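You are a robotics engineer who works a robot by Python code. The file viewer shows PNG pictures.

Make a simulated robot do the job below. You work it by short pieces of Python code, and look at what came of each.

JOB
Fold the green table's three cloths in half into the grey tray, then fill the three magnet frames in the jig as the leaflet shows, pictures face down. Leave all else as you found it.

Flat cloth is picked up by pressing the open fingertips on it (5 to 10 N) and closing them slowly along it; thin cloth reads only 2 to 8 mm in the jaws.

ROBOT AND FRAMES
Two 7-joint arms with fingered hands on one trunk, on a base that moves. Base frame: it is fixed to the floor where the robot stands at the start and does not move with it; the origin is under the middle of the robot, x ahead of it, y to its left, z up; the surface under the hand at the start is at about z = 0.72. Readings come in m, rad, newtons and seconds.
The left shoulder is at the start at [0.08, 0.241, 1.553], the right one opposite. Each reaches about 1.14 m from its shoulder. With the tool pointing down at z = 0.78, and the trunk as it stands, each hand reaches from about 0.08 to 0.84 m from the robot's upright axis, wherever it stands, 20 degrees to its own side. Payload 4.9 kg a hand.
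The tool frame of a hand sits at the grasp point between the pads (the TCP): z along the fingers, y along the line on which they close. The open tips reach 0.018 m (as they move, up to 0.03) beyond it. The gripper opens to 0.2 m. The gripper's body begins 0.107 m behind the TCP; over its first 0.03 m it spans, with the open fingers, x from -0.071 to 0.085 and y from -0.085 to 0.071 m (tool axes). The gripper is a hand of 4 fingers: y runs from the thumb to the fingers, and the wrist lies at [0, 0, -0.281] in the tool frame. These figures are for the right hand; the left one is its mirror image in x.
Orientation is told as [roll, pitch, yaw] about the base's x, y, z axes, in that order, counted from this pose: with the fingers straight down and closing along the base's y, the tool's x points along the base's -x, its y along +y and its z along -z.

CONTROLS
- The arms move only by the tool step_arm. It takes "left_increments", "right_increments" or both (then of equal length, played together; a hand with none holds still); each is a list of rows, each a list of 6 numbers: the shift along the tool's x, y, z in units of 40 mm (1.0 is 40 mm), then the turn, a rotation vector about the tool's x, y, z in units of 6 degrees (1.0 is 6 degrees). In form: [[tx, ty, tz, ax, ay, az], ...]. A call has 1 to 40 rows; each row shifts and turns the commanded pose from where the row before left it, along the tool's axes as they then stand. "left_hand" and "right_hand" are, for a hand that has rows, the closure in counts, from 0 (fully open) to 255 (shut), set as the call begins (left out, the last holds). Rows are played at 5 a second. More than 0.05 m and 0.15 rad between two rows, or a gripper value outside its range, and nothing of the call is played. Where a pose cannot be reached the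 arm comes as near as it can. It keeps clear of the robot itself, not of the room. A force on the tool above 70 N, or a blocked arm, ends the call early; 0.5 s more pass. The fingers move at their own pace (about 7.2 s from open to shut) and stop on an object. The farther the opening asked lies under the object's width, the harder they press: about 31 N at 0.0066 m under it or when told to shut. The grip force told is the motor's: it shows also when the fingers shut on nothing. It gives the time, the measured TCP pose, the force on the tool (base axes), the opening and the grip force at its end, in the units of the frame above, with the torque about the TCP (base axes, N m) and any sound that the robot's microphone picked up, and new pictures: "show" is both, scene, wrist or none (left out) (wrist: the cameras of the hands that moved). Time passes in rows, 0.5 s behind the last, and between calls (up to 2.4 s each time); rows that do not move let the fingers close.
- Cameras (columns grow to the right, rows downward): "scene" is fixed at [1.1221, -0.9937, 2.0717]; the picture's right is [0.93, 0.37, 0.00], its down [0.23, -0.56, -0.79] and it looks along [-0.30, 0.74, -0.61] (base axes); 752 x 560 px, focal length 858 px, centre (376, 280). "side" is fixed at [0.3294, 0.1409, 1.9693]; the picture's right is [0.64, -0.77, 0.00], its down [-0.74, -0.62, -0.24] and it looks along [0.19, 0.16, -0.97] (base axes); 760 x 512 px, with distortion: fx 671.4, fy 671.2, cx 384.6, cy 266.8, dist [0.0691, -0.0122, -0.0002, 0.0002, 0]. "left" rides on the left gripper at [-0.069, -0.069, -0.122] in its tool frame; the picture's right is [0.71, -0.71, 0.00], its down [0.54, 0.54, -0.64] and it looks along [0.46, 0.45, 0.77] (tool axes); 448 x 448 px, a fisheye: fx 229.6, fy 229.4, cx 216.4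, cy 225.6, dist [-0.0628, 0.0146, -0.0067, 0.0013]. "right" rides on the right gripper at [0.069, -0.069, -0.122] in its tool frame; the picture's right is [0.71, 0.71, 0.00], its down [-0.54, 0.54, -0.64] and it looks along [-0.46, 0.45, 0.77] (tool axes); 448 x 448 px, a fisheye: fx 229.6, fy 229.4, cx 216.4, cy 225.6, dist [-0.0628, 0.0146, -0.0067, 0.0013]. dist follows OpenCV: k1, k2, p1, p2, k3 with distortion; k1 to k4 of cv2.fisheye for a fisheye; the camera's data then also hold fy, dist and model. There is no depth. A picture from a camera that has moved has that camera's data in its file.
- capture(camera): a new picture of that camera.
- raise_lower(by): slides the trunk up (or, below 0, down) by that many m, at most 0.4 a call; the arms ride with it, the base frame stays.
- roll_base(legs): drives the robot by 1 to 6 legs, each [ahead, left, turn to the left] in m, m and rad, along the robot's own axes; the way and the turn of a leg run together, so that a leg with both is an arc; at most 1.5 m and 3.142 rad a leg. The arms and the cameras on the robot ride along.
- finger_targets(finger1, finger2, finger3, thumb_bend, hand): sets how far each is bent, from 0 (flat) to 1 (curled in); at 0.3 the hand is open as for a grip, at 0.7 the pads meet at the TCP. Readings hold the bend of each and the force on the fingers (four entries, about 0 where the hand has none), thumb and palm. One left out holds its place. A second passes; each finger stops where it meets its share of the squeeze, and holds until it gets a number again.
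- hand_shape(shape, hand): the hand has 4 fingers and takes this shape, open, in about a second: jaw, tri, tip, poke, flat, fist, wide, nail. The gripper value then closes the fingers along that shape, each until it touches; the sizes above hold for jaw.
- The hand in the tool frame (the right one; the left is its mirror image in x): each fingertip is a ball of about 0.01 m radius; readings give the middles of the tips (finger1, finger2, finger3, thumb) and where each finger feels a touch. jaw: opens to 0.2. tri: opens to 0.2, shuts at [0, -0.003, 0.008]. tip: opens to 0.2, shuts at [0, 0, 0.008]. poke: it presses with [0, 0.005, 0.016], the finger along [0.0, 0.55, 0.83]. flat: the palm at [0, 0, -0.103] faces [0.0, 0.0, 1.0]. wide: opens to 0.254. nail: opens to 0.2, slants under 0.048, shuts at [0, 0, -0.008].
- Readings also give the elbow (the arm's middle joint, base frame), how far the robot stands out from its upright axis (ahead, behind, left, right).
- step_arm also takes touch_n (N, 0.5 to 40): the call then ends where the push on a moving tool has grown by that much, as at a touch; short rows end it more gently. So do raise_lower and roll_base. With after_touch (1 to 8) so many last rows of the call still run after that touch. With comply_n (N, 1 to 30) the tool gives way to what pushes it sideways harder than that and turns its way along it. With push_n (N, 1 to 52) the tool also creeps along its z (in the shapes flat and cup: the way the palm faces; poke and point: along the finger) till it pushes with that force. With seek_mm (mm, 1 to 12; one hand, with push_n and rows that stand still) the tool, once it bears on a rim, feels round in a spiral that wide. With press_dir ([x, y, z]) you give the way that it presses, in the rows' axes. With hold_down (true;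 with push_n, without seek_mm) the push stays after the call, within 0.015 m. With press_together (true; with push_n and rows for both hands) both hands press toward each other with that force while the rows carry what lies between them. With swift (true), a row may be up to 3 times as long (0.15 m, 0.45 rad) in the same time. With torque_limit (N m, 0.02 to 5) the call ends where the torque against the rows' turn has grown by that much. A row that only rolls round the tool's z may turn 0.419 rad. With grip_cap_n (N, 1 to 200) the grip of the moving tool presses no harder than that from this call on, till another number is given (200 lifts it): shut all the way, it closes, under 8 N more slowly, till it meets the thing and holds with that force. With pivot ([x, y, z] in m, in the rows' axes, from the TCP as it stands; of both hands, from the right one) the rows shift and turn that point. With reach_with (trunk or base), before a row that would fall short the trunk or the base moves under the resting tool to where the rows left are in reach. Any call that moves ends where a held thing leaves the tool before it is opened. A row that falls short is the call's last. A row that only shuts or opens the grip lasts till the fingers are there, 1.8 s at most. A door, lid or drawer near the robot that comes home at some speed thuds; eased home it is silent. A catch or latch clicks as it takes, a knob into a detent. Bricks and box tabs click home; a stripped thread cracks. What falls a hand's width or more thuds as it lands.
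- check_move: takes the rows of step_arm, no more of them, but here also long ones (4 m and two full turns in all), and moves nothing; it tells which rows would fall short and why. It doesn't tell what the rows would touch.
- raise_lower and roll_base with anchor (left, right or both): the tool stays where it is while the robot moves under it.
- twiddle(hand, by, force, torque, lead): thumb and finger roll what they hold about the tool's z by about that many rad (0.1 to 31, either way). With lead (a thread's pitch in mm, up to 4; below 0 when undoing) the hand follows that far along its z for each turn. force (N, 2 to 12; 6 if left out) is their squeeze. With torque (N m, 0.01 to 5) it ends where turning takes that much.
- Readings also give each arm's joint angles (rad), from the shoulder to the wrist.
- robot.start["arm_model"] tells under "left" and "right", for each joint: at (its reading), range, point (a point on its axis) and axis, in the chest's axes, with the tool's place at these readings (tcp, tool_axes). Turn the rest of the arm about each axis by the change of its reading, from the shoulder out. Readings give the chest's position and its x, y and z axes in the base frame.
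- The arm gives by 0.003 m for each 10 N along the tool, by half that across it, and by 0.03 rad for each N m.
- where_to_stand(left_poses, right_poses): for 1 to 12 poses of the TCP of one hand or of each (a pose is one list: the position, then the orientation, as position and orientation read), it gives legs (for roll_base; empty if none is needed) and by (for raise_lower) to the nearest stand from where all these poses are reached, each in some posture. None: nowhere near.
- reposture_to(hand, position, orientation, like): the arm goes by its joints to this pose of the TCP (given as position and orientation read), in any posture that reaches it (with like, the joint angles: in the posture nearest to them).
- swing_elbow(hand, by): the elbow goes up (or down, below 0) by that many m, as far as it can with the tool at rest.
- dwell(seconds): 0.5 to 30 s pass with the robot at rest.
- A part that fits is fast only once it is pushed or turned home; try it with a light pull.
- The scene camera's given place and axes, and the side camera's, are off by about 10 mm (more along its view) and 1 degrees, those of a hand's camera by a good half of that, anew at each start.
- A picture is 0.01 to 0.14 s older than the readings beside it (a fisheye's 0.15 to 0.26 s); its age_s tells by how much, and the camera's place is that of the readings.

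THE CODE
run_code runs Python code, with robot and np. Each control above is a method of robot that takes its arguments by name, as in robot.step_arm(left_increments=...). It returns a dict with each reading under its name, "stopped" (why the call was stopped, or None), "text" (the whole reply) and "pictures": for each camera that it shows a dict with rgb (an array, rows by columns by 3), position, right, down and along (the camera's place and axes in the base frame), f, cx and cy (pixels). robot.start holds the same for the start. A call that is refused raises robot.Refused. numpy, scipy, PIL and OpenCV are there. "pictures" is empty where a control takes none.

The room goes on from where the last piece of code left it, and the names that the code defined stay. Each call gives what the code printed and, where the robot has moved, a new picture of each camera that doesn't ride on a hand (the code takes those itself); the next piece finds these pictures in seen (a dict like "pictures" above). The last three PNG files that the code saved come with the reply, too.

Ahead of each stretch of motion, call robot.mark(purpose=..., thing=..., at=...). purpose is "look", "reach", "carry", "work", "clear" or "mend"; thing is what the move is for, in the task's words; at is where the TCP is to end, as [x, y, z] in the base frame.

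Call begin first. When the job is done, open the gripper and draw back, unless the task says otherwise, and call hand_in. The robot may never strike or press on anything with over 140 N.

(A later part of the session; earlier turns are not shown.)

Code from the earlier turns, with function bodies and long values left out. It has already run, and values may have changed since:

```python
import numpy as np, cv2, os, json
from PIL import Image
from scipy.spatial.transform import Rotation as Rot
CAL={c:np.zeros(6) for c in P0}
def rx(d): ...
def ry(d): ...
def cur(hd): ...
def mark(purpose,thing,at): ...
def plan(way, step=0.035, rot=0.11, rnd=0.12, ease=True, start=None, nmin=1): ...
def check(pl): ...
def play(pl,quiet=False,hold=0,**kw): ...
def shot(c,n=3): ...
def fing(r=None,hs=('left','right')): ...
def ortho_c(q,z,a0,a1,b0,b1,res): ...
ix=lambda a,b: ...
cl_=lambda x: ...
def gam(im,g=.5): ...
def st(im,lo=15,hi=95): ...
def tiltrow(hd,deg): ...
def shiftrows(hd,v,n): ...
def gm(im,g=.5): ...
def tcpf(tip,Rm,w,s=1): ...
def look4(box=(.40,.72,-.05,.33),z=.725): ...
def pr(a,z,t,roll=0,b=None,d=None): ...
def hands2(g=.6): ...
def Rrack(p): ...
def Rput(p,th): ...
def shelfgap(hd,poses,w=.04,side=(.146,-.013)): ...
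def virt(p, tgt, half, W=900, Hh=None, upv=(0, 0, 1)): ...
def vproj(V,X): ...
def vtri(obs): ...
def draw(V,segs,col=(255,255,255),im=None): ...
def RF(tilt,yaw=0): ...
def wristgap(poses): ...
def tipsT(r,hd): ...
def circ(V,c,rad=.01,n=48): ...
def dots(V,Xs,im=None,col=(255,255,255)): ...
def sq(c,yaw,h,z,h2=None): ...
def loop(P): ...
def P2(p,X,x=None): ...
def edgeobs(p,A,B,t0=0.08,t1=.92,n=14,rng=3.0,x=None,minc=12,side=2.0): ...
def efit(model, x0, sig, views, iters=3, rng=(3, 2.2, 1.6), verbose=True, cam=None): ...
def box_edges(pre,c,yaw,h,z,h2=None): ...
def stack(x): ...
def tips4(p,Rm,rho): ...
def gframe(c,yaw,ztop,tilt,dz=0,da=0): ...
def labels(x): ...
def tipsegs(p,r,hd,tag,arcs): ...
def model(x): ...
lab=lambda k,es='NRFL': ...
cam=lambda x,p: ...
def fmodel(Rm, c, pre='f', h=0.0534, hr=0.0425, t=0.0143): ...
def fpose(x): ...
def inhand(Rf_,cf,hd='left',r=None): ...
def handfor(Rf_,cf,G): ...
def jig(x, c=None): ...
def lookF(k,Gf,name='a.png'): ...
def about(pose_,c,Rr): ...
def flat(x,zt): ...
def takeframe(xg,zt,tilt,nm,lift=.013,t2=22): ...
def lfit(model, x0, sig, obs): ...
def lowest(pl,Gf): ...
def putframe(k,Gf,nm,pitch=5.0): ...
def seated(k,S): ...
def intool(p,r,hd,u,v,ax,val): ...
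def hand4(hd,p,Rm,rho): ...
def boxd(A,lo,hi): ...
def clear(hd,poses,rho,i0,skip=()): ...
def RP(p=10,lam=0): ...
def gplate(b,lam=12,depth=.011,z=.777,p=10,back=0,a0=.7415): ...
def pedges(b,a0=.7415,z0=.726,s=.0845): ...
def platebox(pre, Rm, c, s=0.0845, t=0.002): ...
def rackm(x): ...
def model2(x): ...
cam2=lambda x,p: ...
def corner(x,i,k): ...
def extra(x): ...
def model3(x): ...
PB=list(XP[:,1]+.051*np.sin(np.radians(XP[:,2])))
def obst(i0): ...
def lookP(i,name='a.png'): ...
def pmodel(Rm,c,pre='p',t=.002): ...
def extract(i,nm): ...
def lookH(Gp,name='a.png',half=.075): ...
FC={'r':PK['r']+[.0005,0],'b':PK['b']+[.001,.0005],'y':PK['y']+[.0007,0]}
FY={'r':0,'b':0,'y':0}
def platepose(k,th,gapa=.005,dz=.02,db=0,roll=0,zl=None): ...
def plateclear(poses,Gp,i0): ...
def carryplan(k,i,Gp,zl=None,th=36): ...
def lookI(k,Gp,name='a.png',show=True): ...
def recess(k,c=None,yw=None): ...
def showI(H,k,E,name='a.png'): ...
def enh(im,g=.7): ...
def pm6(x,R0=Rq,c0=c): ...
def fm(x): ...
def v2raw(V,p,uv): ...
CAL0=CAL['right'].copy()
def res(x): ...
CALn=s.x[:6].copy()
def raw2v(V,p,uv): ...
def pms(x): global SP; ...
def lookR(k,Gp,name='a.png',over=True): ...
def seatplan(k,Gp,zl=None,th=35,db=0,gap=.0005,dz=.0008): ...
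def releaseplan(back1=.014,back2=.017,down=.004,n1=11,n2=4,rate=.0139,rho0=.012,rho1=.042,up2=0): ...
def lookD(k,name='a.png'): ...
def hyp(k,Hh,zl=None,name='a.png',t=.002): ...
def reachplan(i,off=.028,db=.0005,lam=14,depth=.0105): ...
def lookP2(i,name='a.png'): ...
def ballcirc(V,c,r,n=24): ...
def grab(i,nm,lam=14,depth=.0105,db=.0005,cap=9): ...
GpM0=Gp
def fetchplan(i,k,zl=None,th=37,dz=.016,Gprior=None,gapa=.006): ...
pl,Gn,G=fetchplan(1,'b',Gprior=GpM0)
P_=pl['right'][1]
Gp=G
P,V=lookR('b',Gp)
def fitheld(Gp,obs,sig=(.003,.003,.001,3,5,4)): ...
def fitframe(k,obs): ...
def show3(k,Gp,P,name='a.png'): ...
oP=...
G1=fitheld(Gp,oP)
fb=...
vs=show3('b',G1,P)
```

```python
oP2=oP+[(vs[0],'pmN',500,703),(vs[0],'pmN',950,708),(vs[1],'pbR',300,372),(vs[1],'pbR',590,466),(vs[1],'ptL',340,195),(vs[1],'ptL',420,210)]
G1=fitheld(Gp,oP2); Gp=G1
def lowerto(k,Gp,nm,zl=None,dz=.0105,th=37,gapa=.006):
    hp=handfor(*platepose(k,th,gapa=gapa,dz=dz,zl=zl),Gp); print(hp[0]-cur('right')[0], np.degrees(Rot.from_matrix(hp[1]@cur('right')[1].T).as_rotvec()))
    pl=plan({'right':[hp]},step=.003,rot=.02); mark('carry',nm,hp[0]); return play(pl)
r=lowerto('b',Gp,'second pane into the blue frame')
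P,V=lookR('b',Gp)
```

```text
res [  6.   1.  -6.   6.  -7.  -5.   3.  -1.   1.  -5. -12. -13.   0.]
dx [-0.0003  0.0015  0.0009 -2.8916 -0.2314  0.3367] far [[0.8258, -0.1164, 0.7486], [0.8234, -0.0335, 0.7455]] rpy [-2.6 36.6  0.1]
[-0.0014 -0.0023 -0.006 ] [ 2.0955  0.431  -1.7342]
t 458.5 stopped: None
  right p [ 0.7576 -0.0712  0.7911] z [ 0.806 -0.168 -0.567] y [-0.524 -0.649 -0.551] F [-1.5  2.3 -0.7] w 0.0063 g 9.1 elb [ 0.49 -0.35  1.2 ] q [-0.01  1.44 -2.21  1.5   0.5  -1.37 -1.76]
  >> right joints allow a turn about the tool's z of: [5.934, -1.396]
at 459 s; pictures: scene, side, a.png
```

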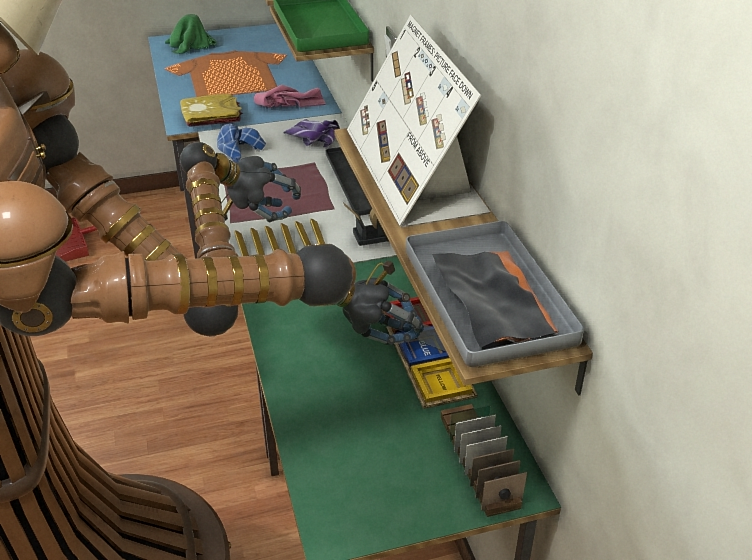

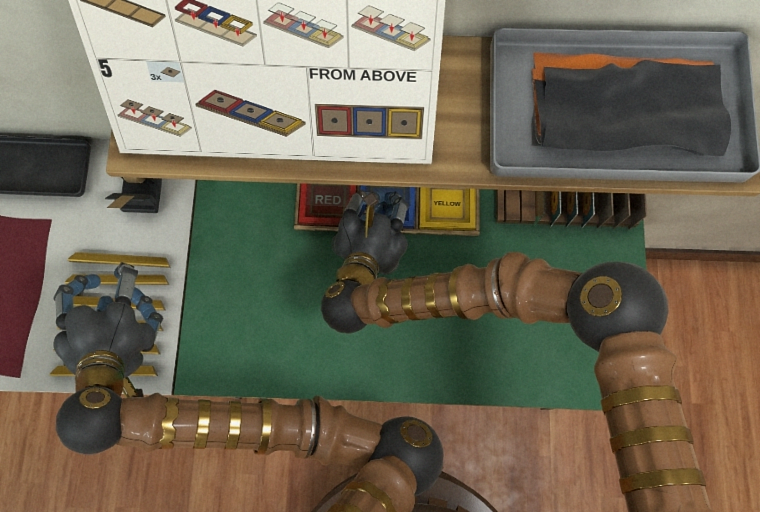

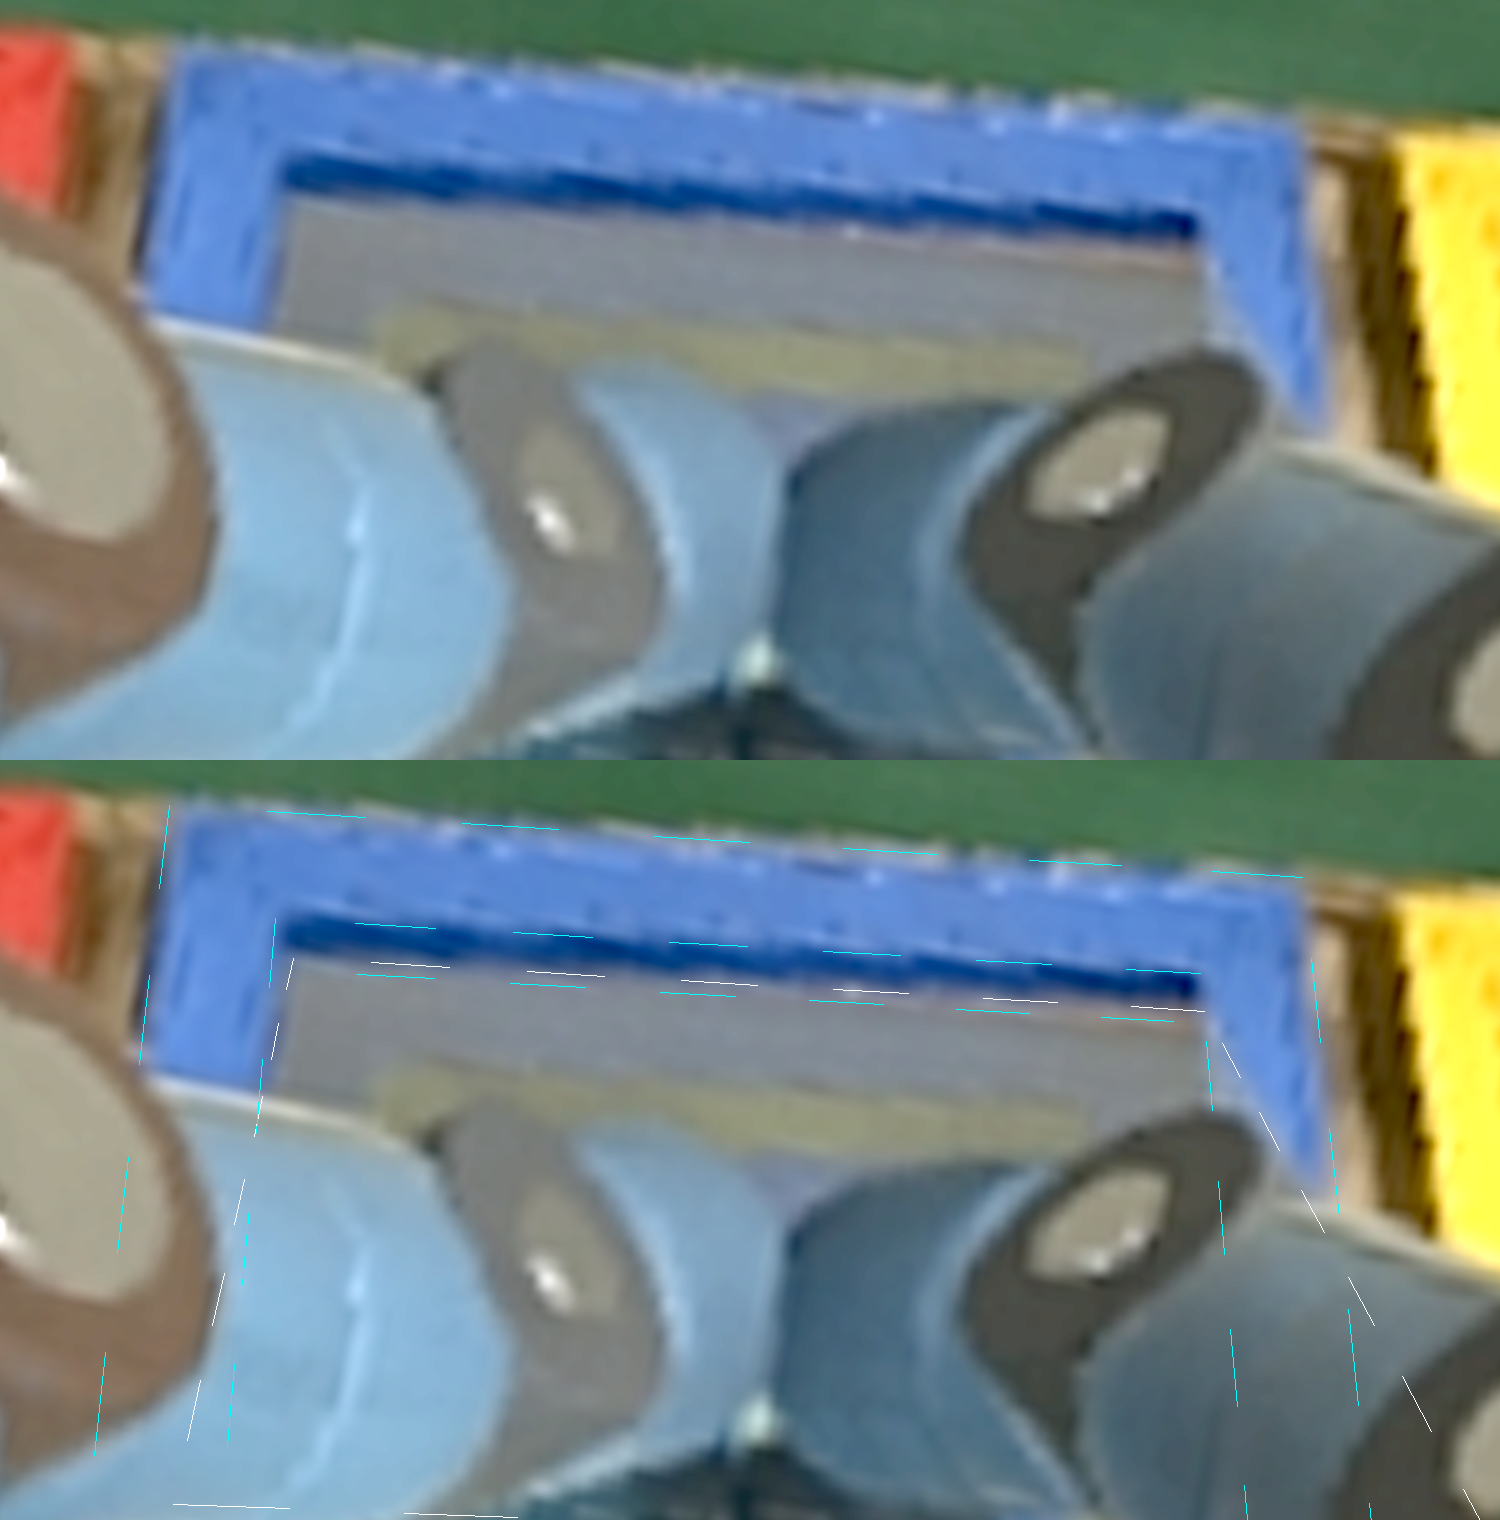

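```python
pl=seatplan('b',Gp,db=-.0002); print(len(pl['right'][0]),clear('right',pl['right'][1],.012,2))
mark('carry','second pane into the blue frame',pl['right'][1][-1][0]); r=play(pl,touch_n=8); fing(hs=['right'])
P,V=lookR('b',Gp)
```

```text
9 {'table': 0.0287, 'jig': 0.0187, 'frames': 0.0085}
t 460.8 stopped: None
  right p [ 0.7617 -0.0706  0.7781] z [ 0.825 -0.17  -0.538] y [-0.505 -0.65  -0.568] F [-1.1  1.4  0.5] w 0.0065 g 9.0 elb [ 0.49 -0.34  1.19] q [-0.04  1.42 -2.24  1.46  0.47 -1.37 -1.73]
  >> right joints allow a turn about the tool's z of: [5.934, -1.396]
   right ff [6.1, 9.9, 11.1, 0.0, 10.9, 0.0] tips [[0.0133, -0.0009, 0.0071], [0.0003, 0.0107, 0.0082], [-0.0121, -0.0006, 0.0084], [-0.0001, -0.0119, 0.0082]]
at 461 s; pictures: scene, side, a.png
```

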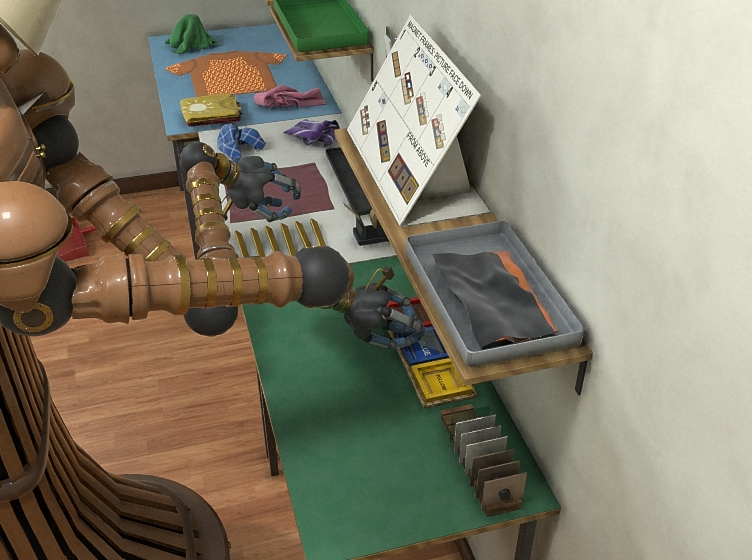

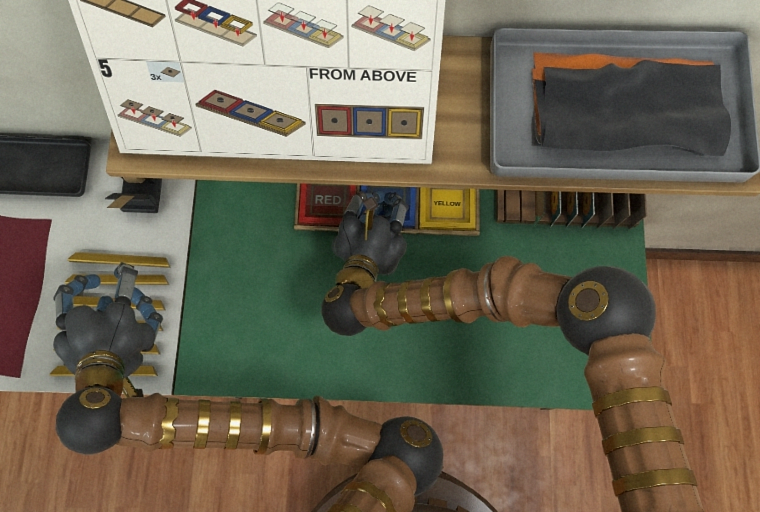

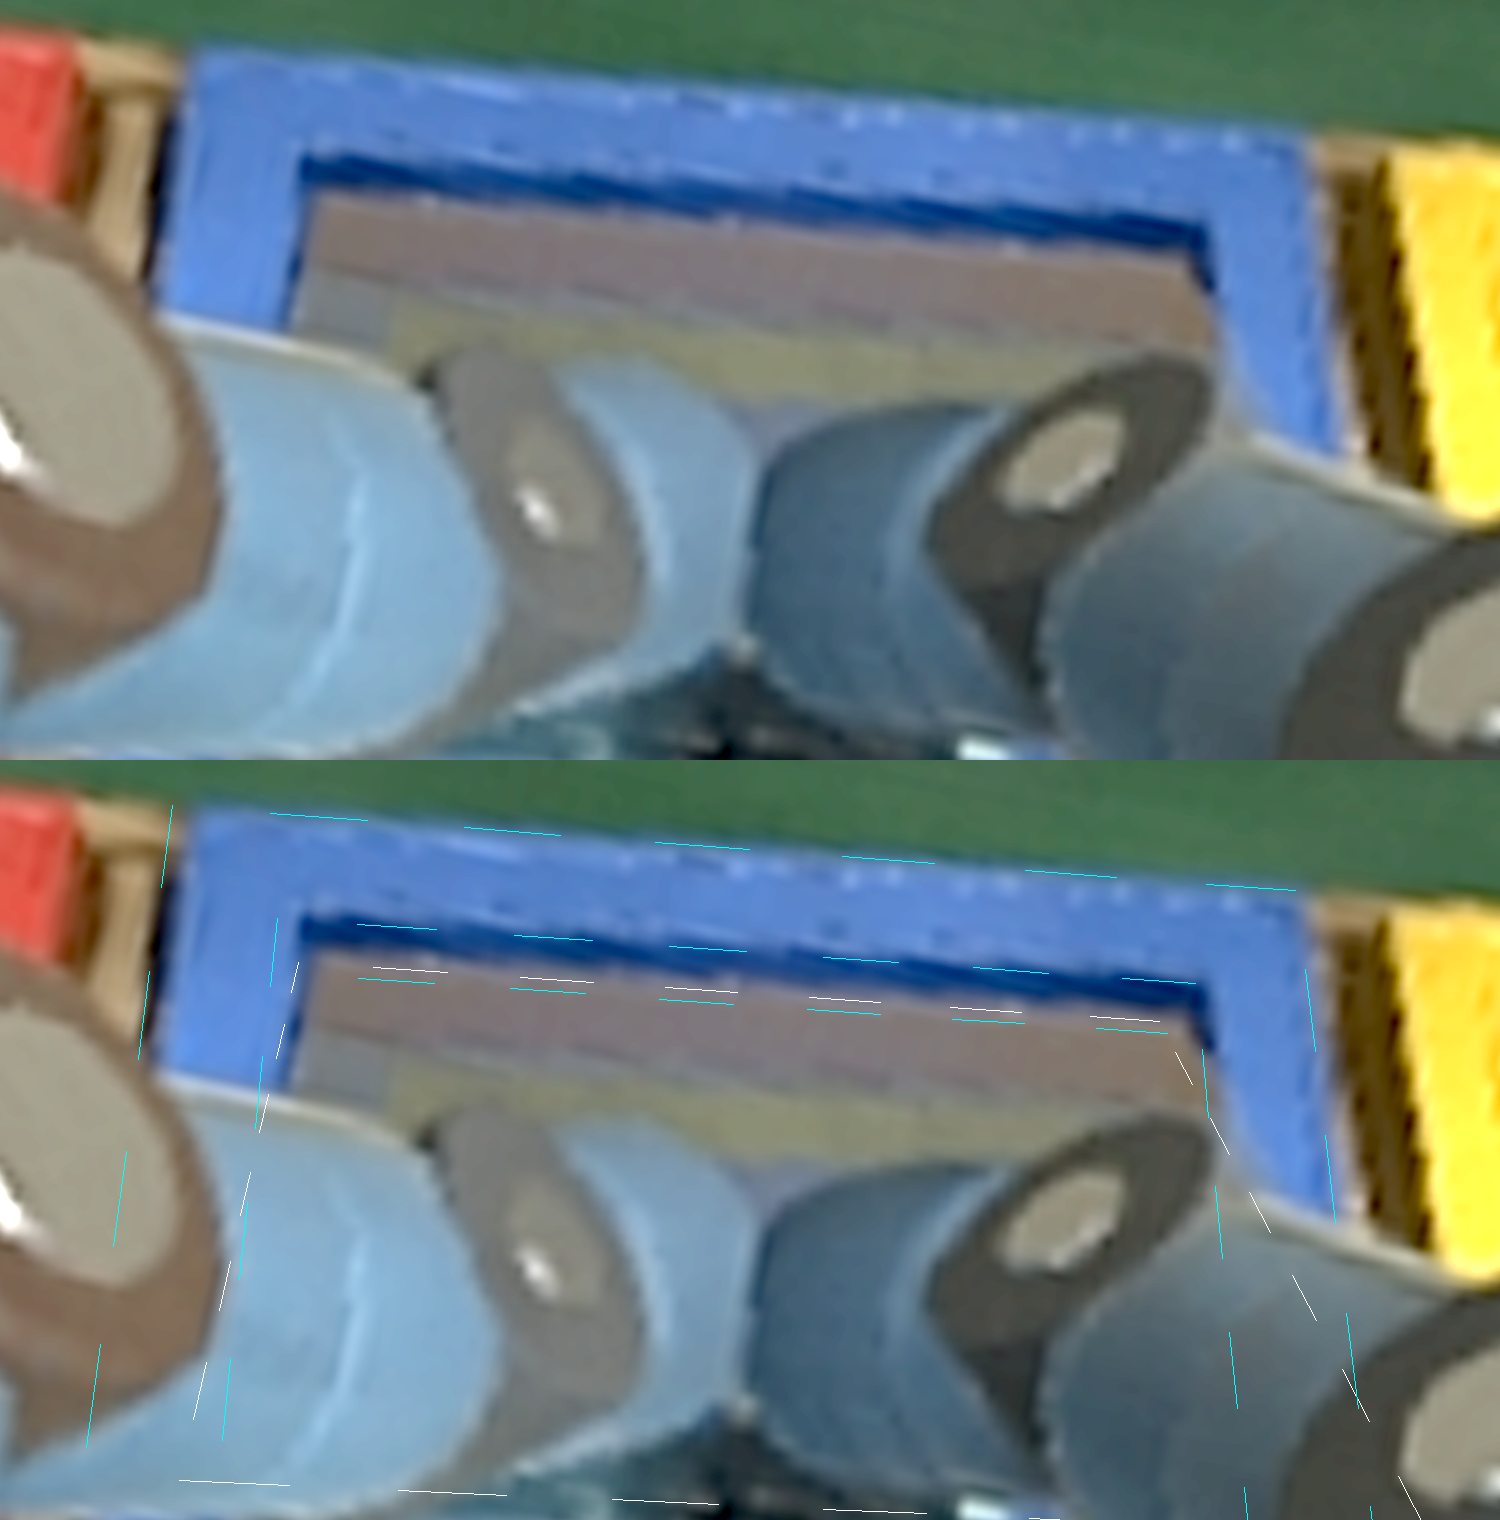

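```python
def release(k,nm,i0,**kw):
    pl,rhos=releaseplan(**kw); cl=clear('right',pl['right'][1],rhos,i0); print(cl)
    assert cl.get('frames',1)>.003
    mark('clear',nm,pl['right'][1][-1][0]); r=play(pl,right_hand=173); fing(hs=['right']); print([l for l in r['text'].split('\n') if 'sound' in l.lower() or 'heard' in l.lower()]); return r
r=release('b','second pane in the blue frame',2)
FC['b']=FC['b']+[.0003,-.0015]
H={c:shot(c,10) for c in('right','side','scene')}; vs=hyp('b',H)
```

```text
{'table': 0.0256, 'jig': 0.0156, 'frames': 0.0054}
t 464.2 stopped: None
  right p [ 0.7428 -0.072   0.7918] z [ 0.842  0.001 -0.539] y [-0.38  -0.707 -0.596] F [ 1.   0.8 -1.5] w 0.0648 g 0.1 elb [ 0.49 -0.4   1.2 ] q [ 0.09  1.44 -2.24  1.64  0.3  -1.3  -1.76]
  >> right joints allow a turn about the tool's z of: [6.109, -1.571]
   right ff [0.0, 0.0, 0.0, 0.0, 0.0, 0.1] tips [[0.0414, -0.0005, 0.0083], [-0.0003, 0.0417, 0.0073], [-0.0418, 0.0001, 0.0075], [0.0001, -0.0415, 0.0078]]
[]
at 464 s; pictures: scene, side, a.png
```

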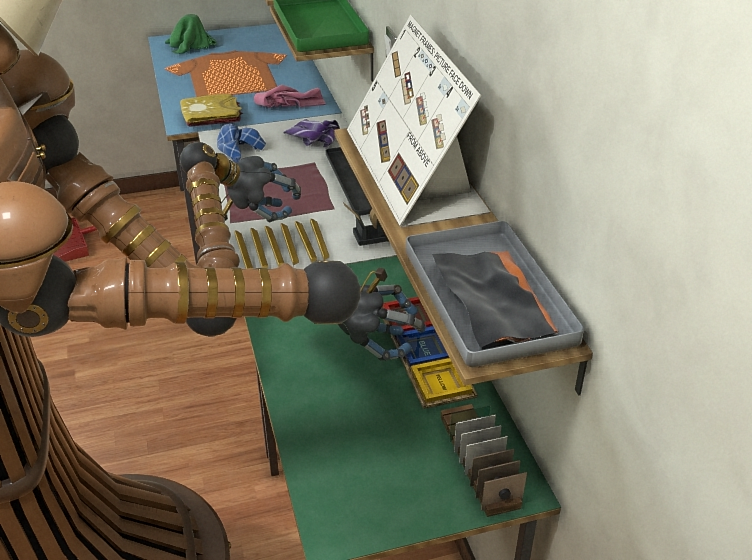

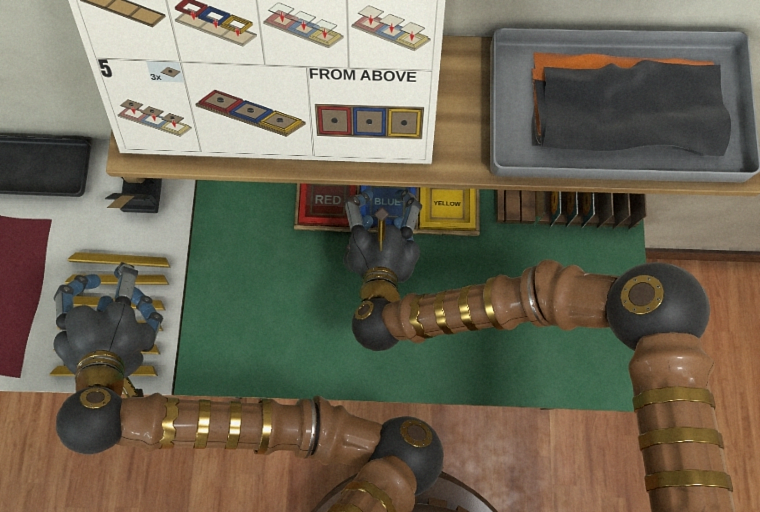

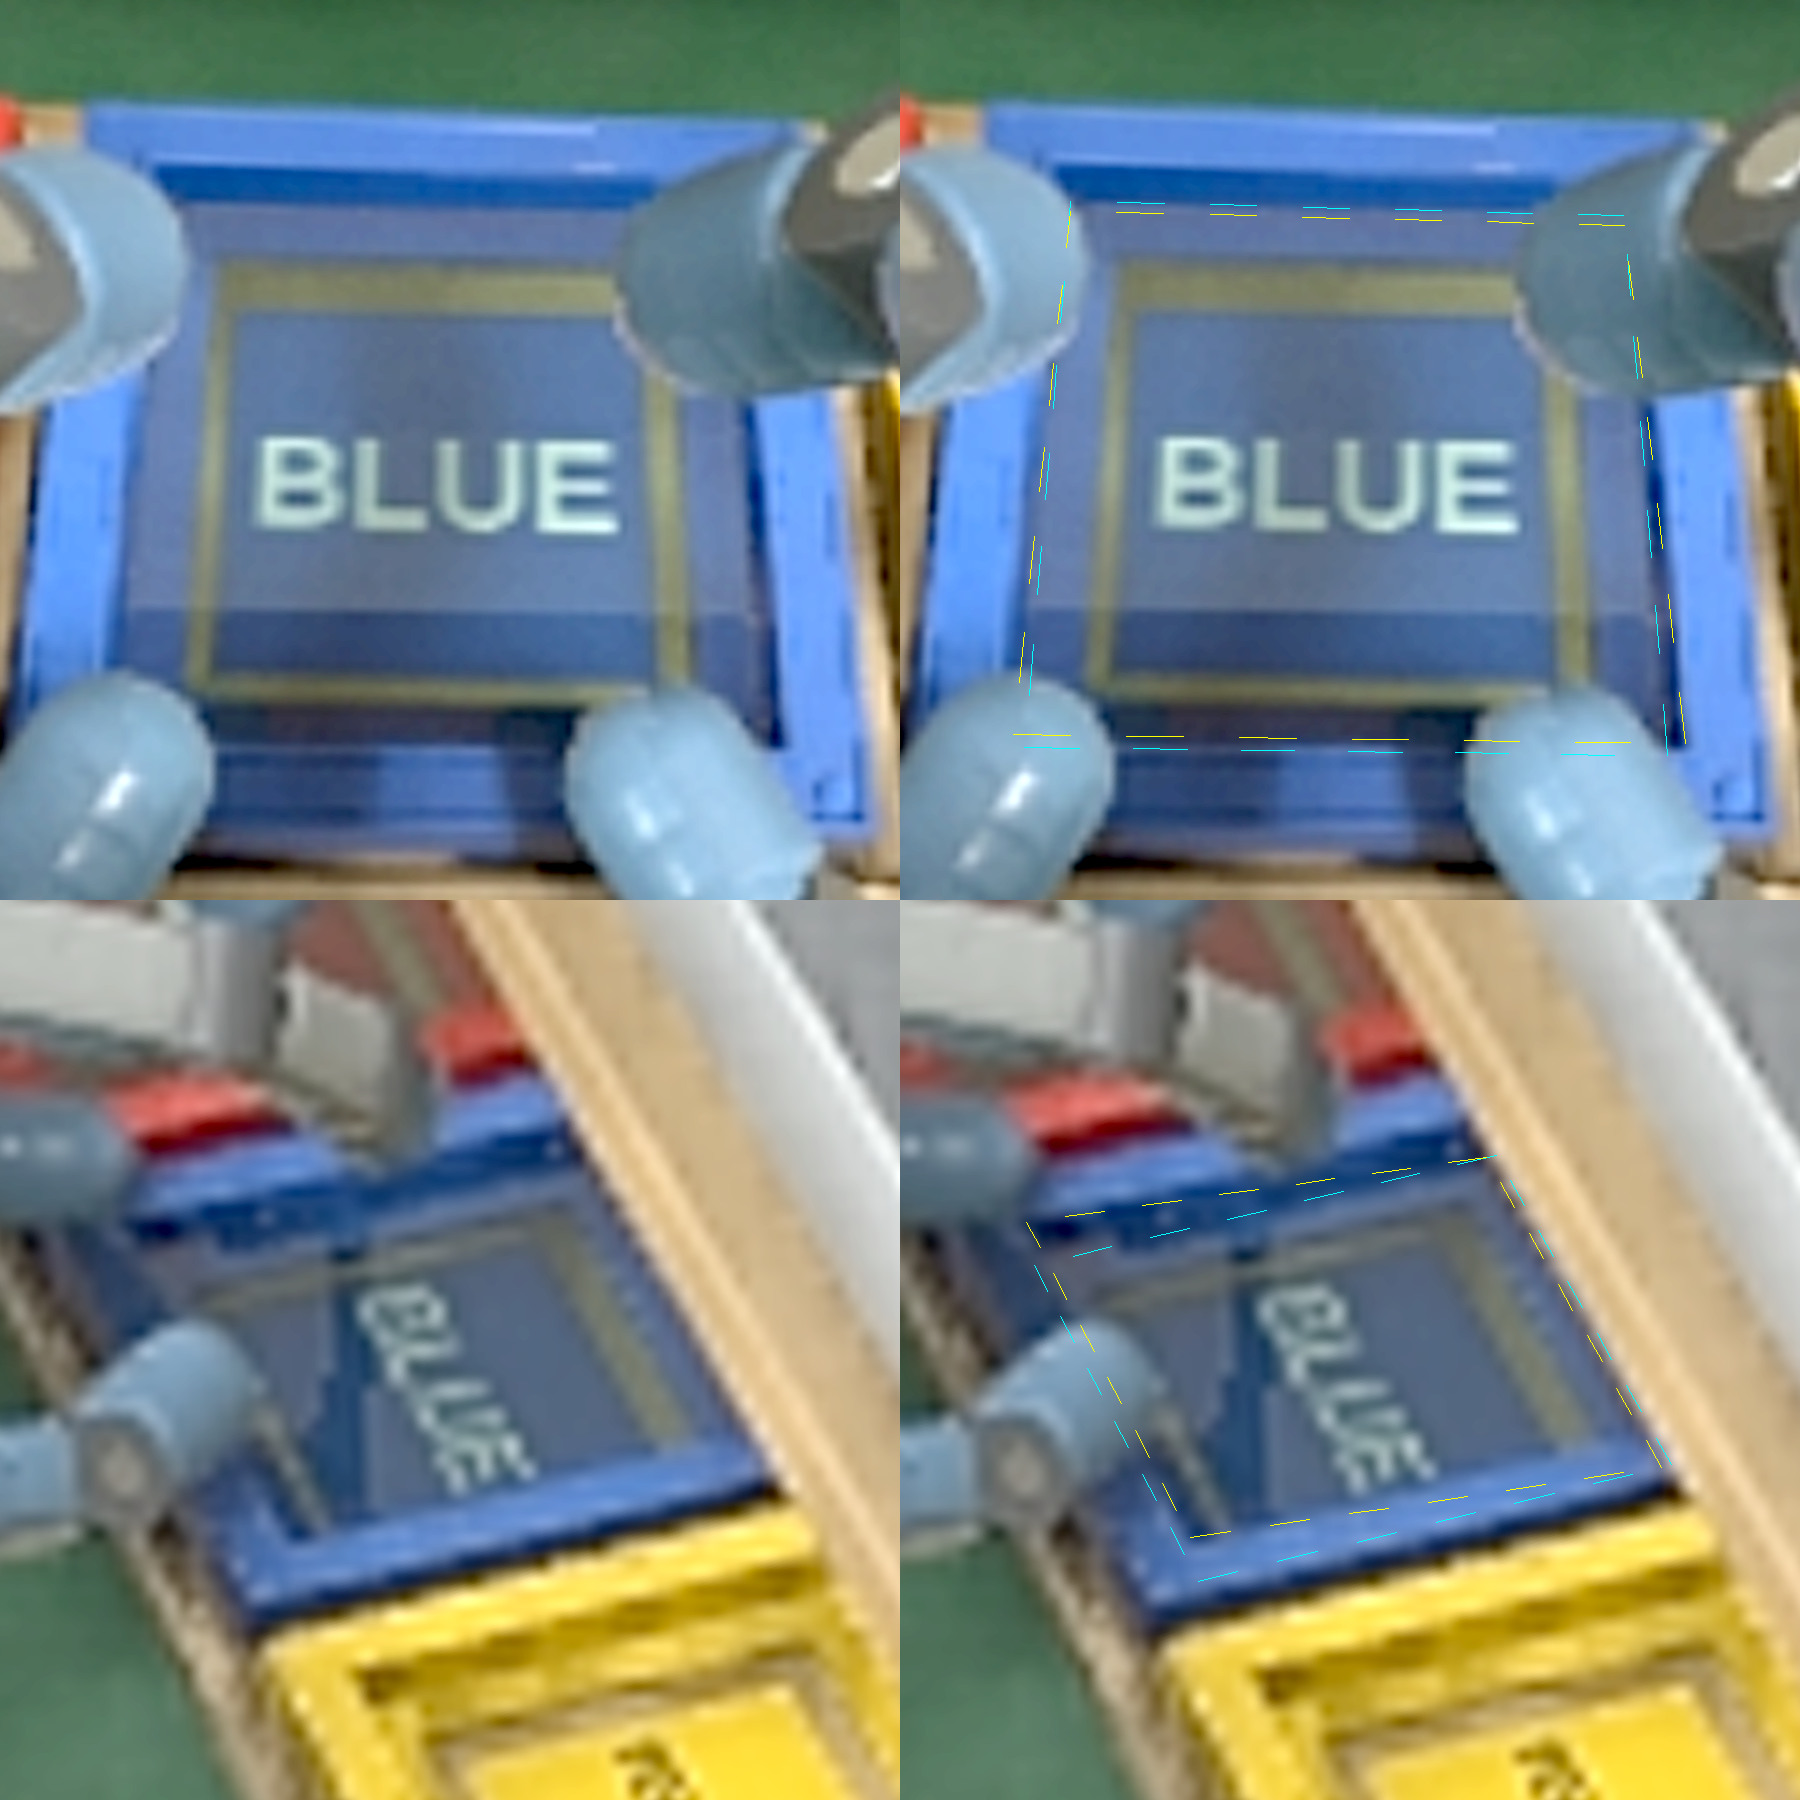

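```python
def reach(i,nm,**kw):
    pl,g=reachplan(i,**kw); n=len(pl['right'][0]); rho=np.maximum(.0206,.042-.0139*.2*np.arange(n))
    cl=clear('right',pl['right'][1],rho,i); print(n,cl,wristgap(pl['right'][1]).min()); assert min(cl.values())>.004
    c_=robot.check_move(right_increments=pl['right'][0]); assert 'every row is in reach' in c_['text'],c_['text']
    mark('reach',nm,g[0]); r=play(pl,right_hand=228); CAL['right']=CAL0; return lookP2(i)
H,V,V2=reach(2,'third pane')
```

```text
16 {'table': 0.0113, 'jig': 0.0205, 'frames': 0.0103, 'rack': 0.022, 'p2': 0.0069, 'p3': 0.0118} 0.191
t 468.0 stopped: None
  right p [ 0.7198 -0.3631  0.7783] z [ 0.956 -0.237 -0.172] y [ 0.053  0.719 -0.693] F [-1.5  2.3 -0.8] w 0.0205 g 0.0 elb [ 0.32 -0.64  1.03] q [ 0.82  1.02 -2.24  1.75 -0.6  -1.47 -0.36]
  >> right joints allow a turn about the tool's z of: [4.014, -3.142]
at 468 s; pictures: scene, side, a.png
```

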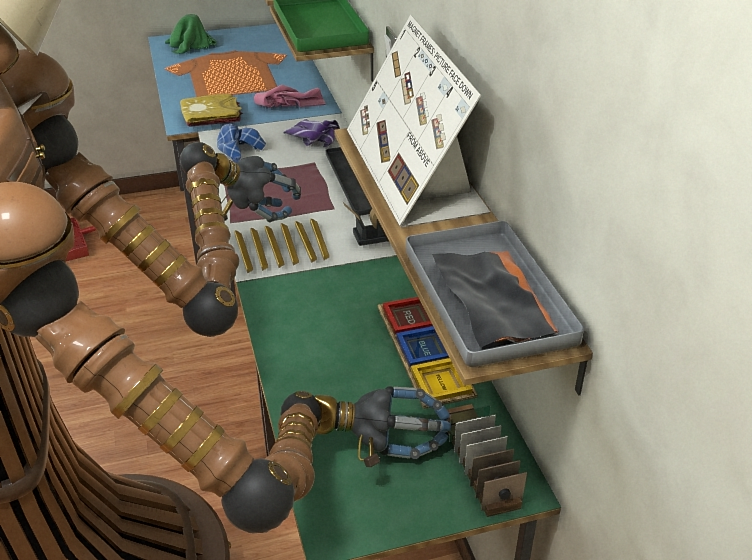

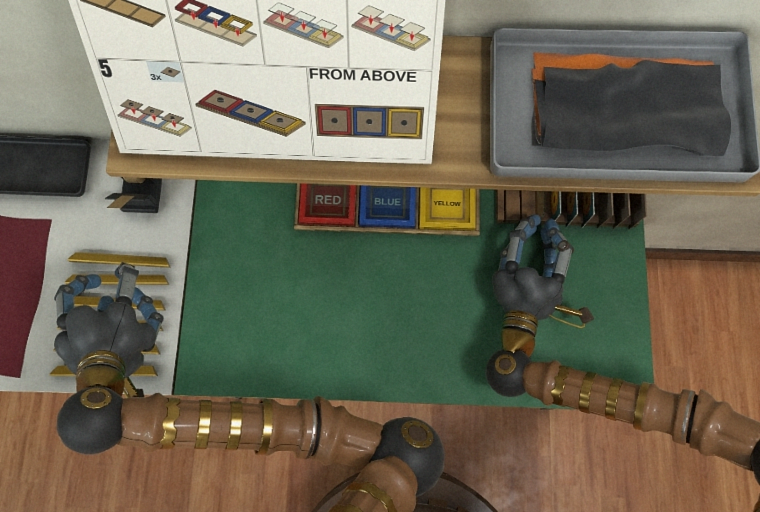

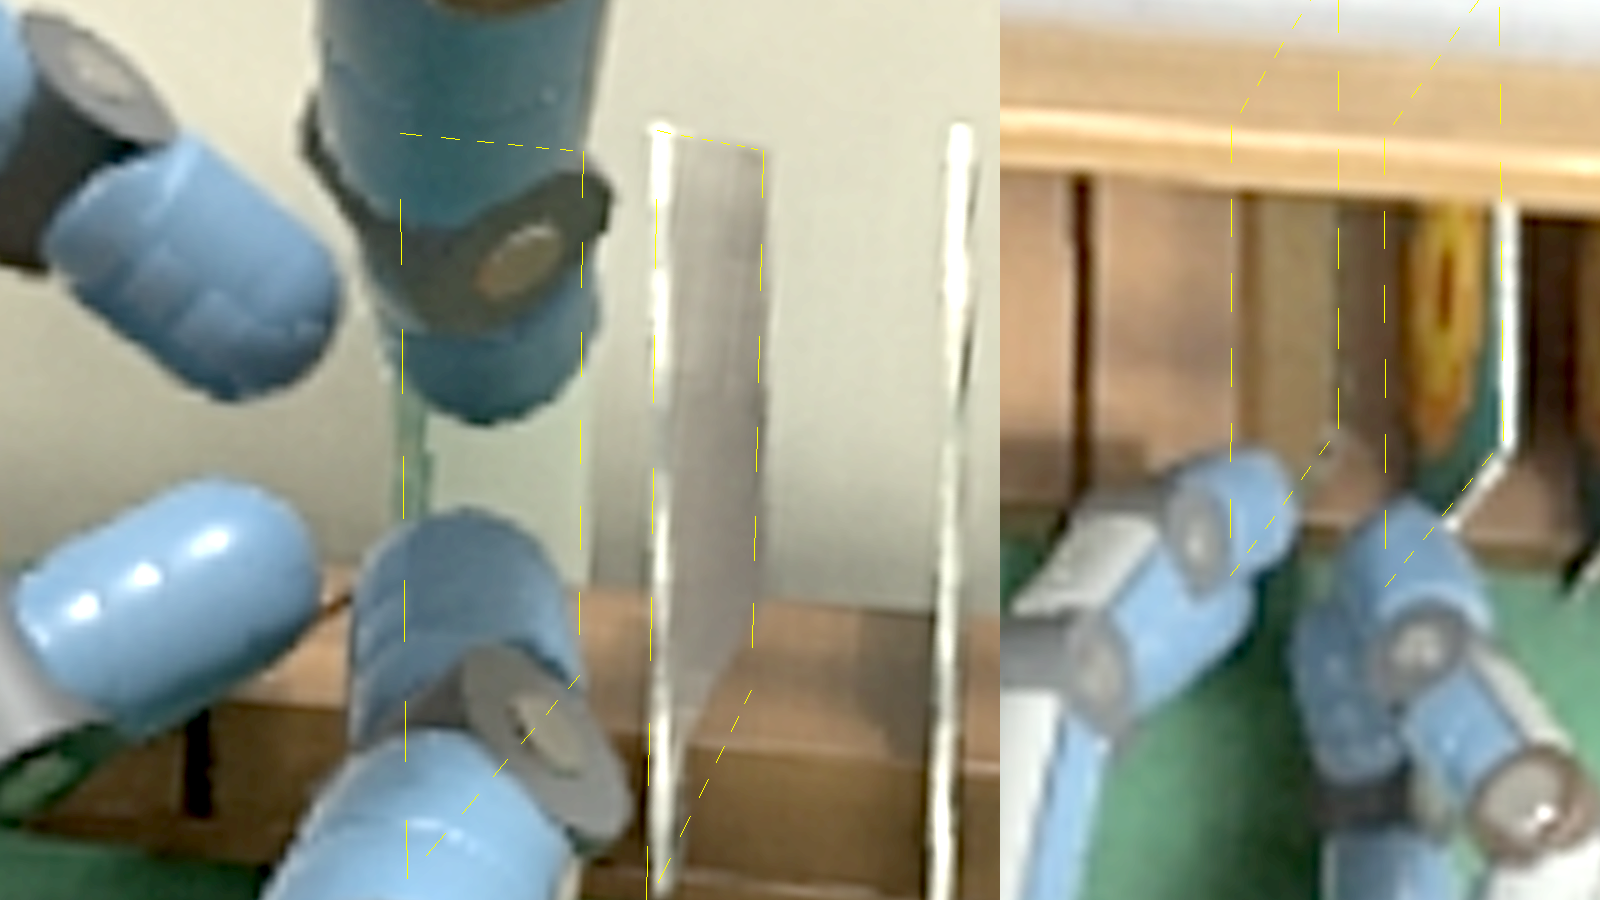

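```python
PB[2]=-.3635; r=grab(2,'third pane')
```

```text
{'table': 0.0092, 'rack': 0.0105, 'p2': 0.0011, 'p3': 0.0006, 'p4': 0.0275}
t 470.5 stopped: None
  right p [ 0.7473 -0.3593  0.7789] z [ 0.956 -0.238 -0.174] y [ 0.052  0.718 -0.694] F [-1.   0.  -2.1] w 0.0205 g 0.0 elb [ 0.33 -0.63  1.03] q [ 0.78  1.02 -2.19  1.7  -0.58 -1.43 -0.36]
  >> right joints allow a turn about the tool's z of: [4.189, -3.142]
t 472.2 stopped: None
  right p [ 0.7478 -0.3596  0.779 ] z [ 0.956 -0.235 -0.173] y [ 0.051  0.719 -0.693] F [ 0.4 -0.4 -1.1] w 0.0094 g 9.3 elb [ 0.33 -0.63  1.03] q [ 0.78  1.02 -2.19  1.69 -0.58 -1.43 -0.36]
  >> right joints allow a turn about the tool's z of: [4.189, -3.142]
   right ff [5.1, 8.9, 10.5, 0.1, 7.3, 0.1] tips [[0.017, -0.0016, 0.0063], [0.0014, 0.0109, 0.0076], [-0.0107, 0.0003, 0.0085], [0.0002, -0.0159, 0.0079]]
[[ 0.7489 -0.3733  0.7671]
 [ 0.7552 -0.3544  0.7691]
 [ 0.759  -0.3544  0.7848]
 [ 0.7545 -0.373   0.7885]]
at 472 s; pictures: scene, side
```

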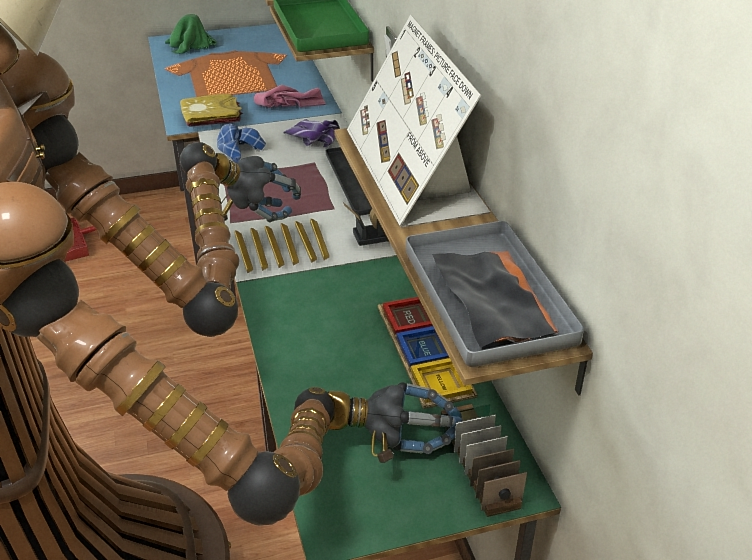

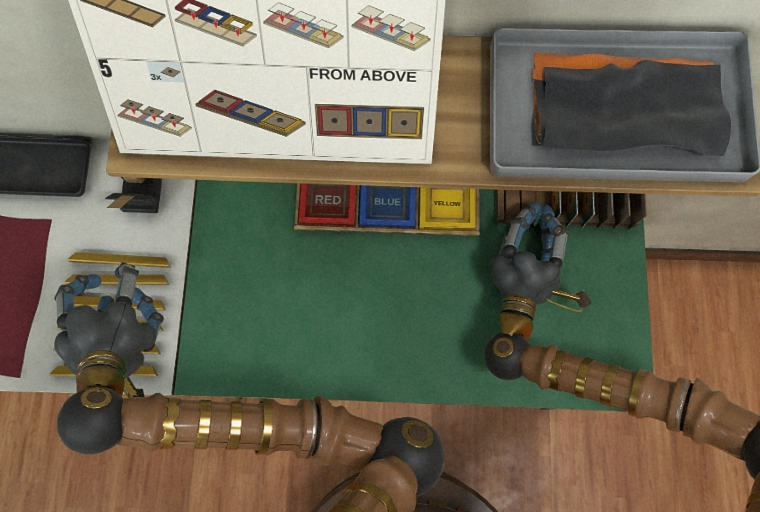

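```python
GpM1=Gp
def gavg(Gs): return Rot.from_matrix([g_[0] for g_ in Gs]).mean().as_matrix(),np.mean([g_[1] for g_ in Gs],0)
def fetch(i,k,nm,zl=None,Gprior=None,**kw):
    pl,Gn,G=fetchplan(i,k,zl=zl,Gprior=Gprior,**kw); P_=pl['right'][1]
    cl=clear('right',P_,.012,i+1); c2=plateclear(P_[10:-6],Gn,i+1); print(len(P_),cl,c2,plateclear(P_[-6:],G,i+1),wristgap(P_).min())
    assert min(cl.values())>.003 and min(list(c2.values())+[1])>.008
    c_=robot.check_move(right_increments=pl['right'][0]); assert 'every row is in reach' in c_['text'],c_['text']
    mark('carry',nm,P_[-1][0]); r=play(pl); fing(hs=['right']); CAL['right']=CALn; return G
Gp=fetch(2,'y','third pane to the yellow frame',Gprior=gavg([GpM0,GpM1]),dz=.015)
P=shot('right',12); vs=show3('y',Gp,P)
```

```text
33 {'table': 0.0118, 'frames': 0.0254, 'rack': 0.0148, 'p3': 0.0056, 'p4': 0.0294} {'frames': 0.0282, 'rack': 0.0173} {'table': 0.0236, 'jig': 0.0136, 'frames': 0.0034} 0.159
t 479.3 stopped: None
  right p [ 0.7569 -0.1875  0.7936] z [ 0.811 -0.155 -0.565] y [-0.505 -0.671 -0.542] F [-0.8  0.8  1.1] w 0.0097 g 9.6 elb [ 0.49 -0.47  1.21] q [ 0.24  1.47 -2.26  1.7   0.35 -1.35 -1.78]
  >> right joints allow a turn about the tool's z of: [6.109, -1.396]
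   right ff [4.2, 11.6, 10.6, 0.0, 7.1, 0.1] tips [[0.0168, -0.0001, 0.0064], [0.0014, 0.0109, 0.0076], [-0.0107, 0.0003, 0.0085], [0.0001, -0.0145, 0.0079]]
at 479 s; pictures: scene, side, a.png
```

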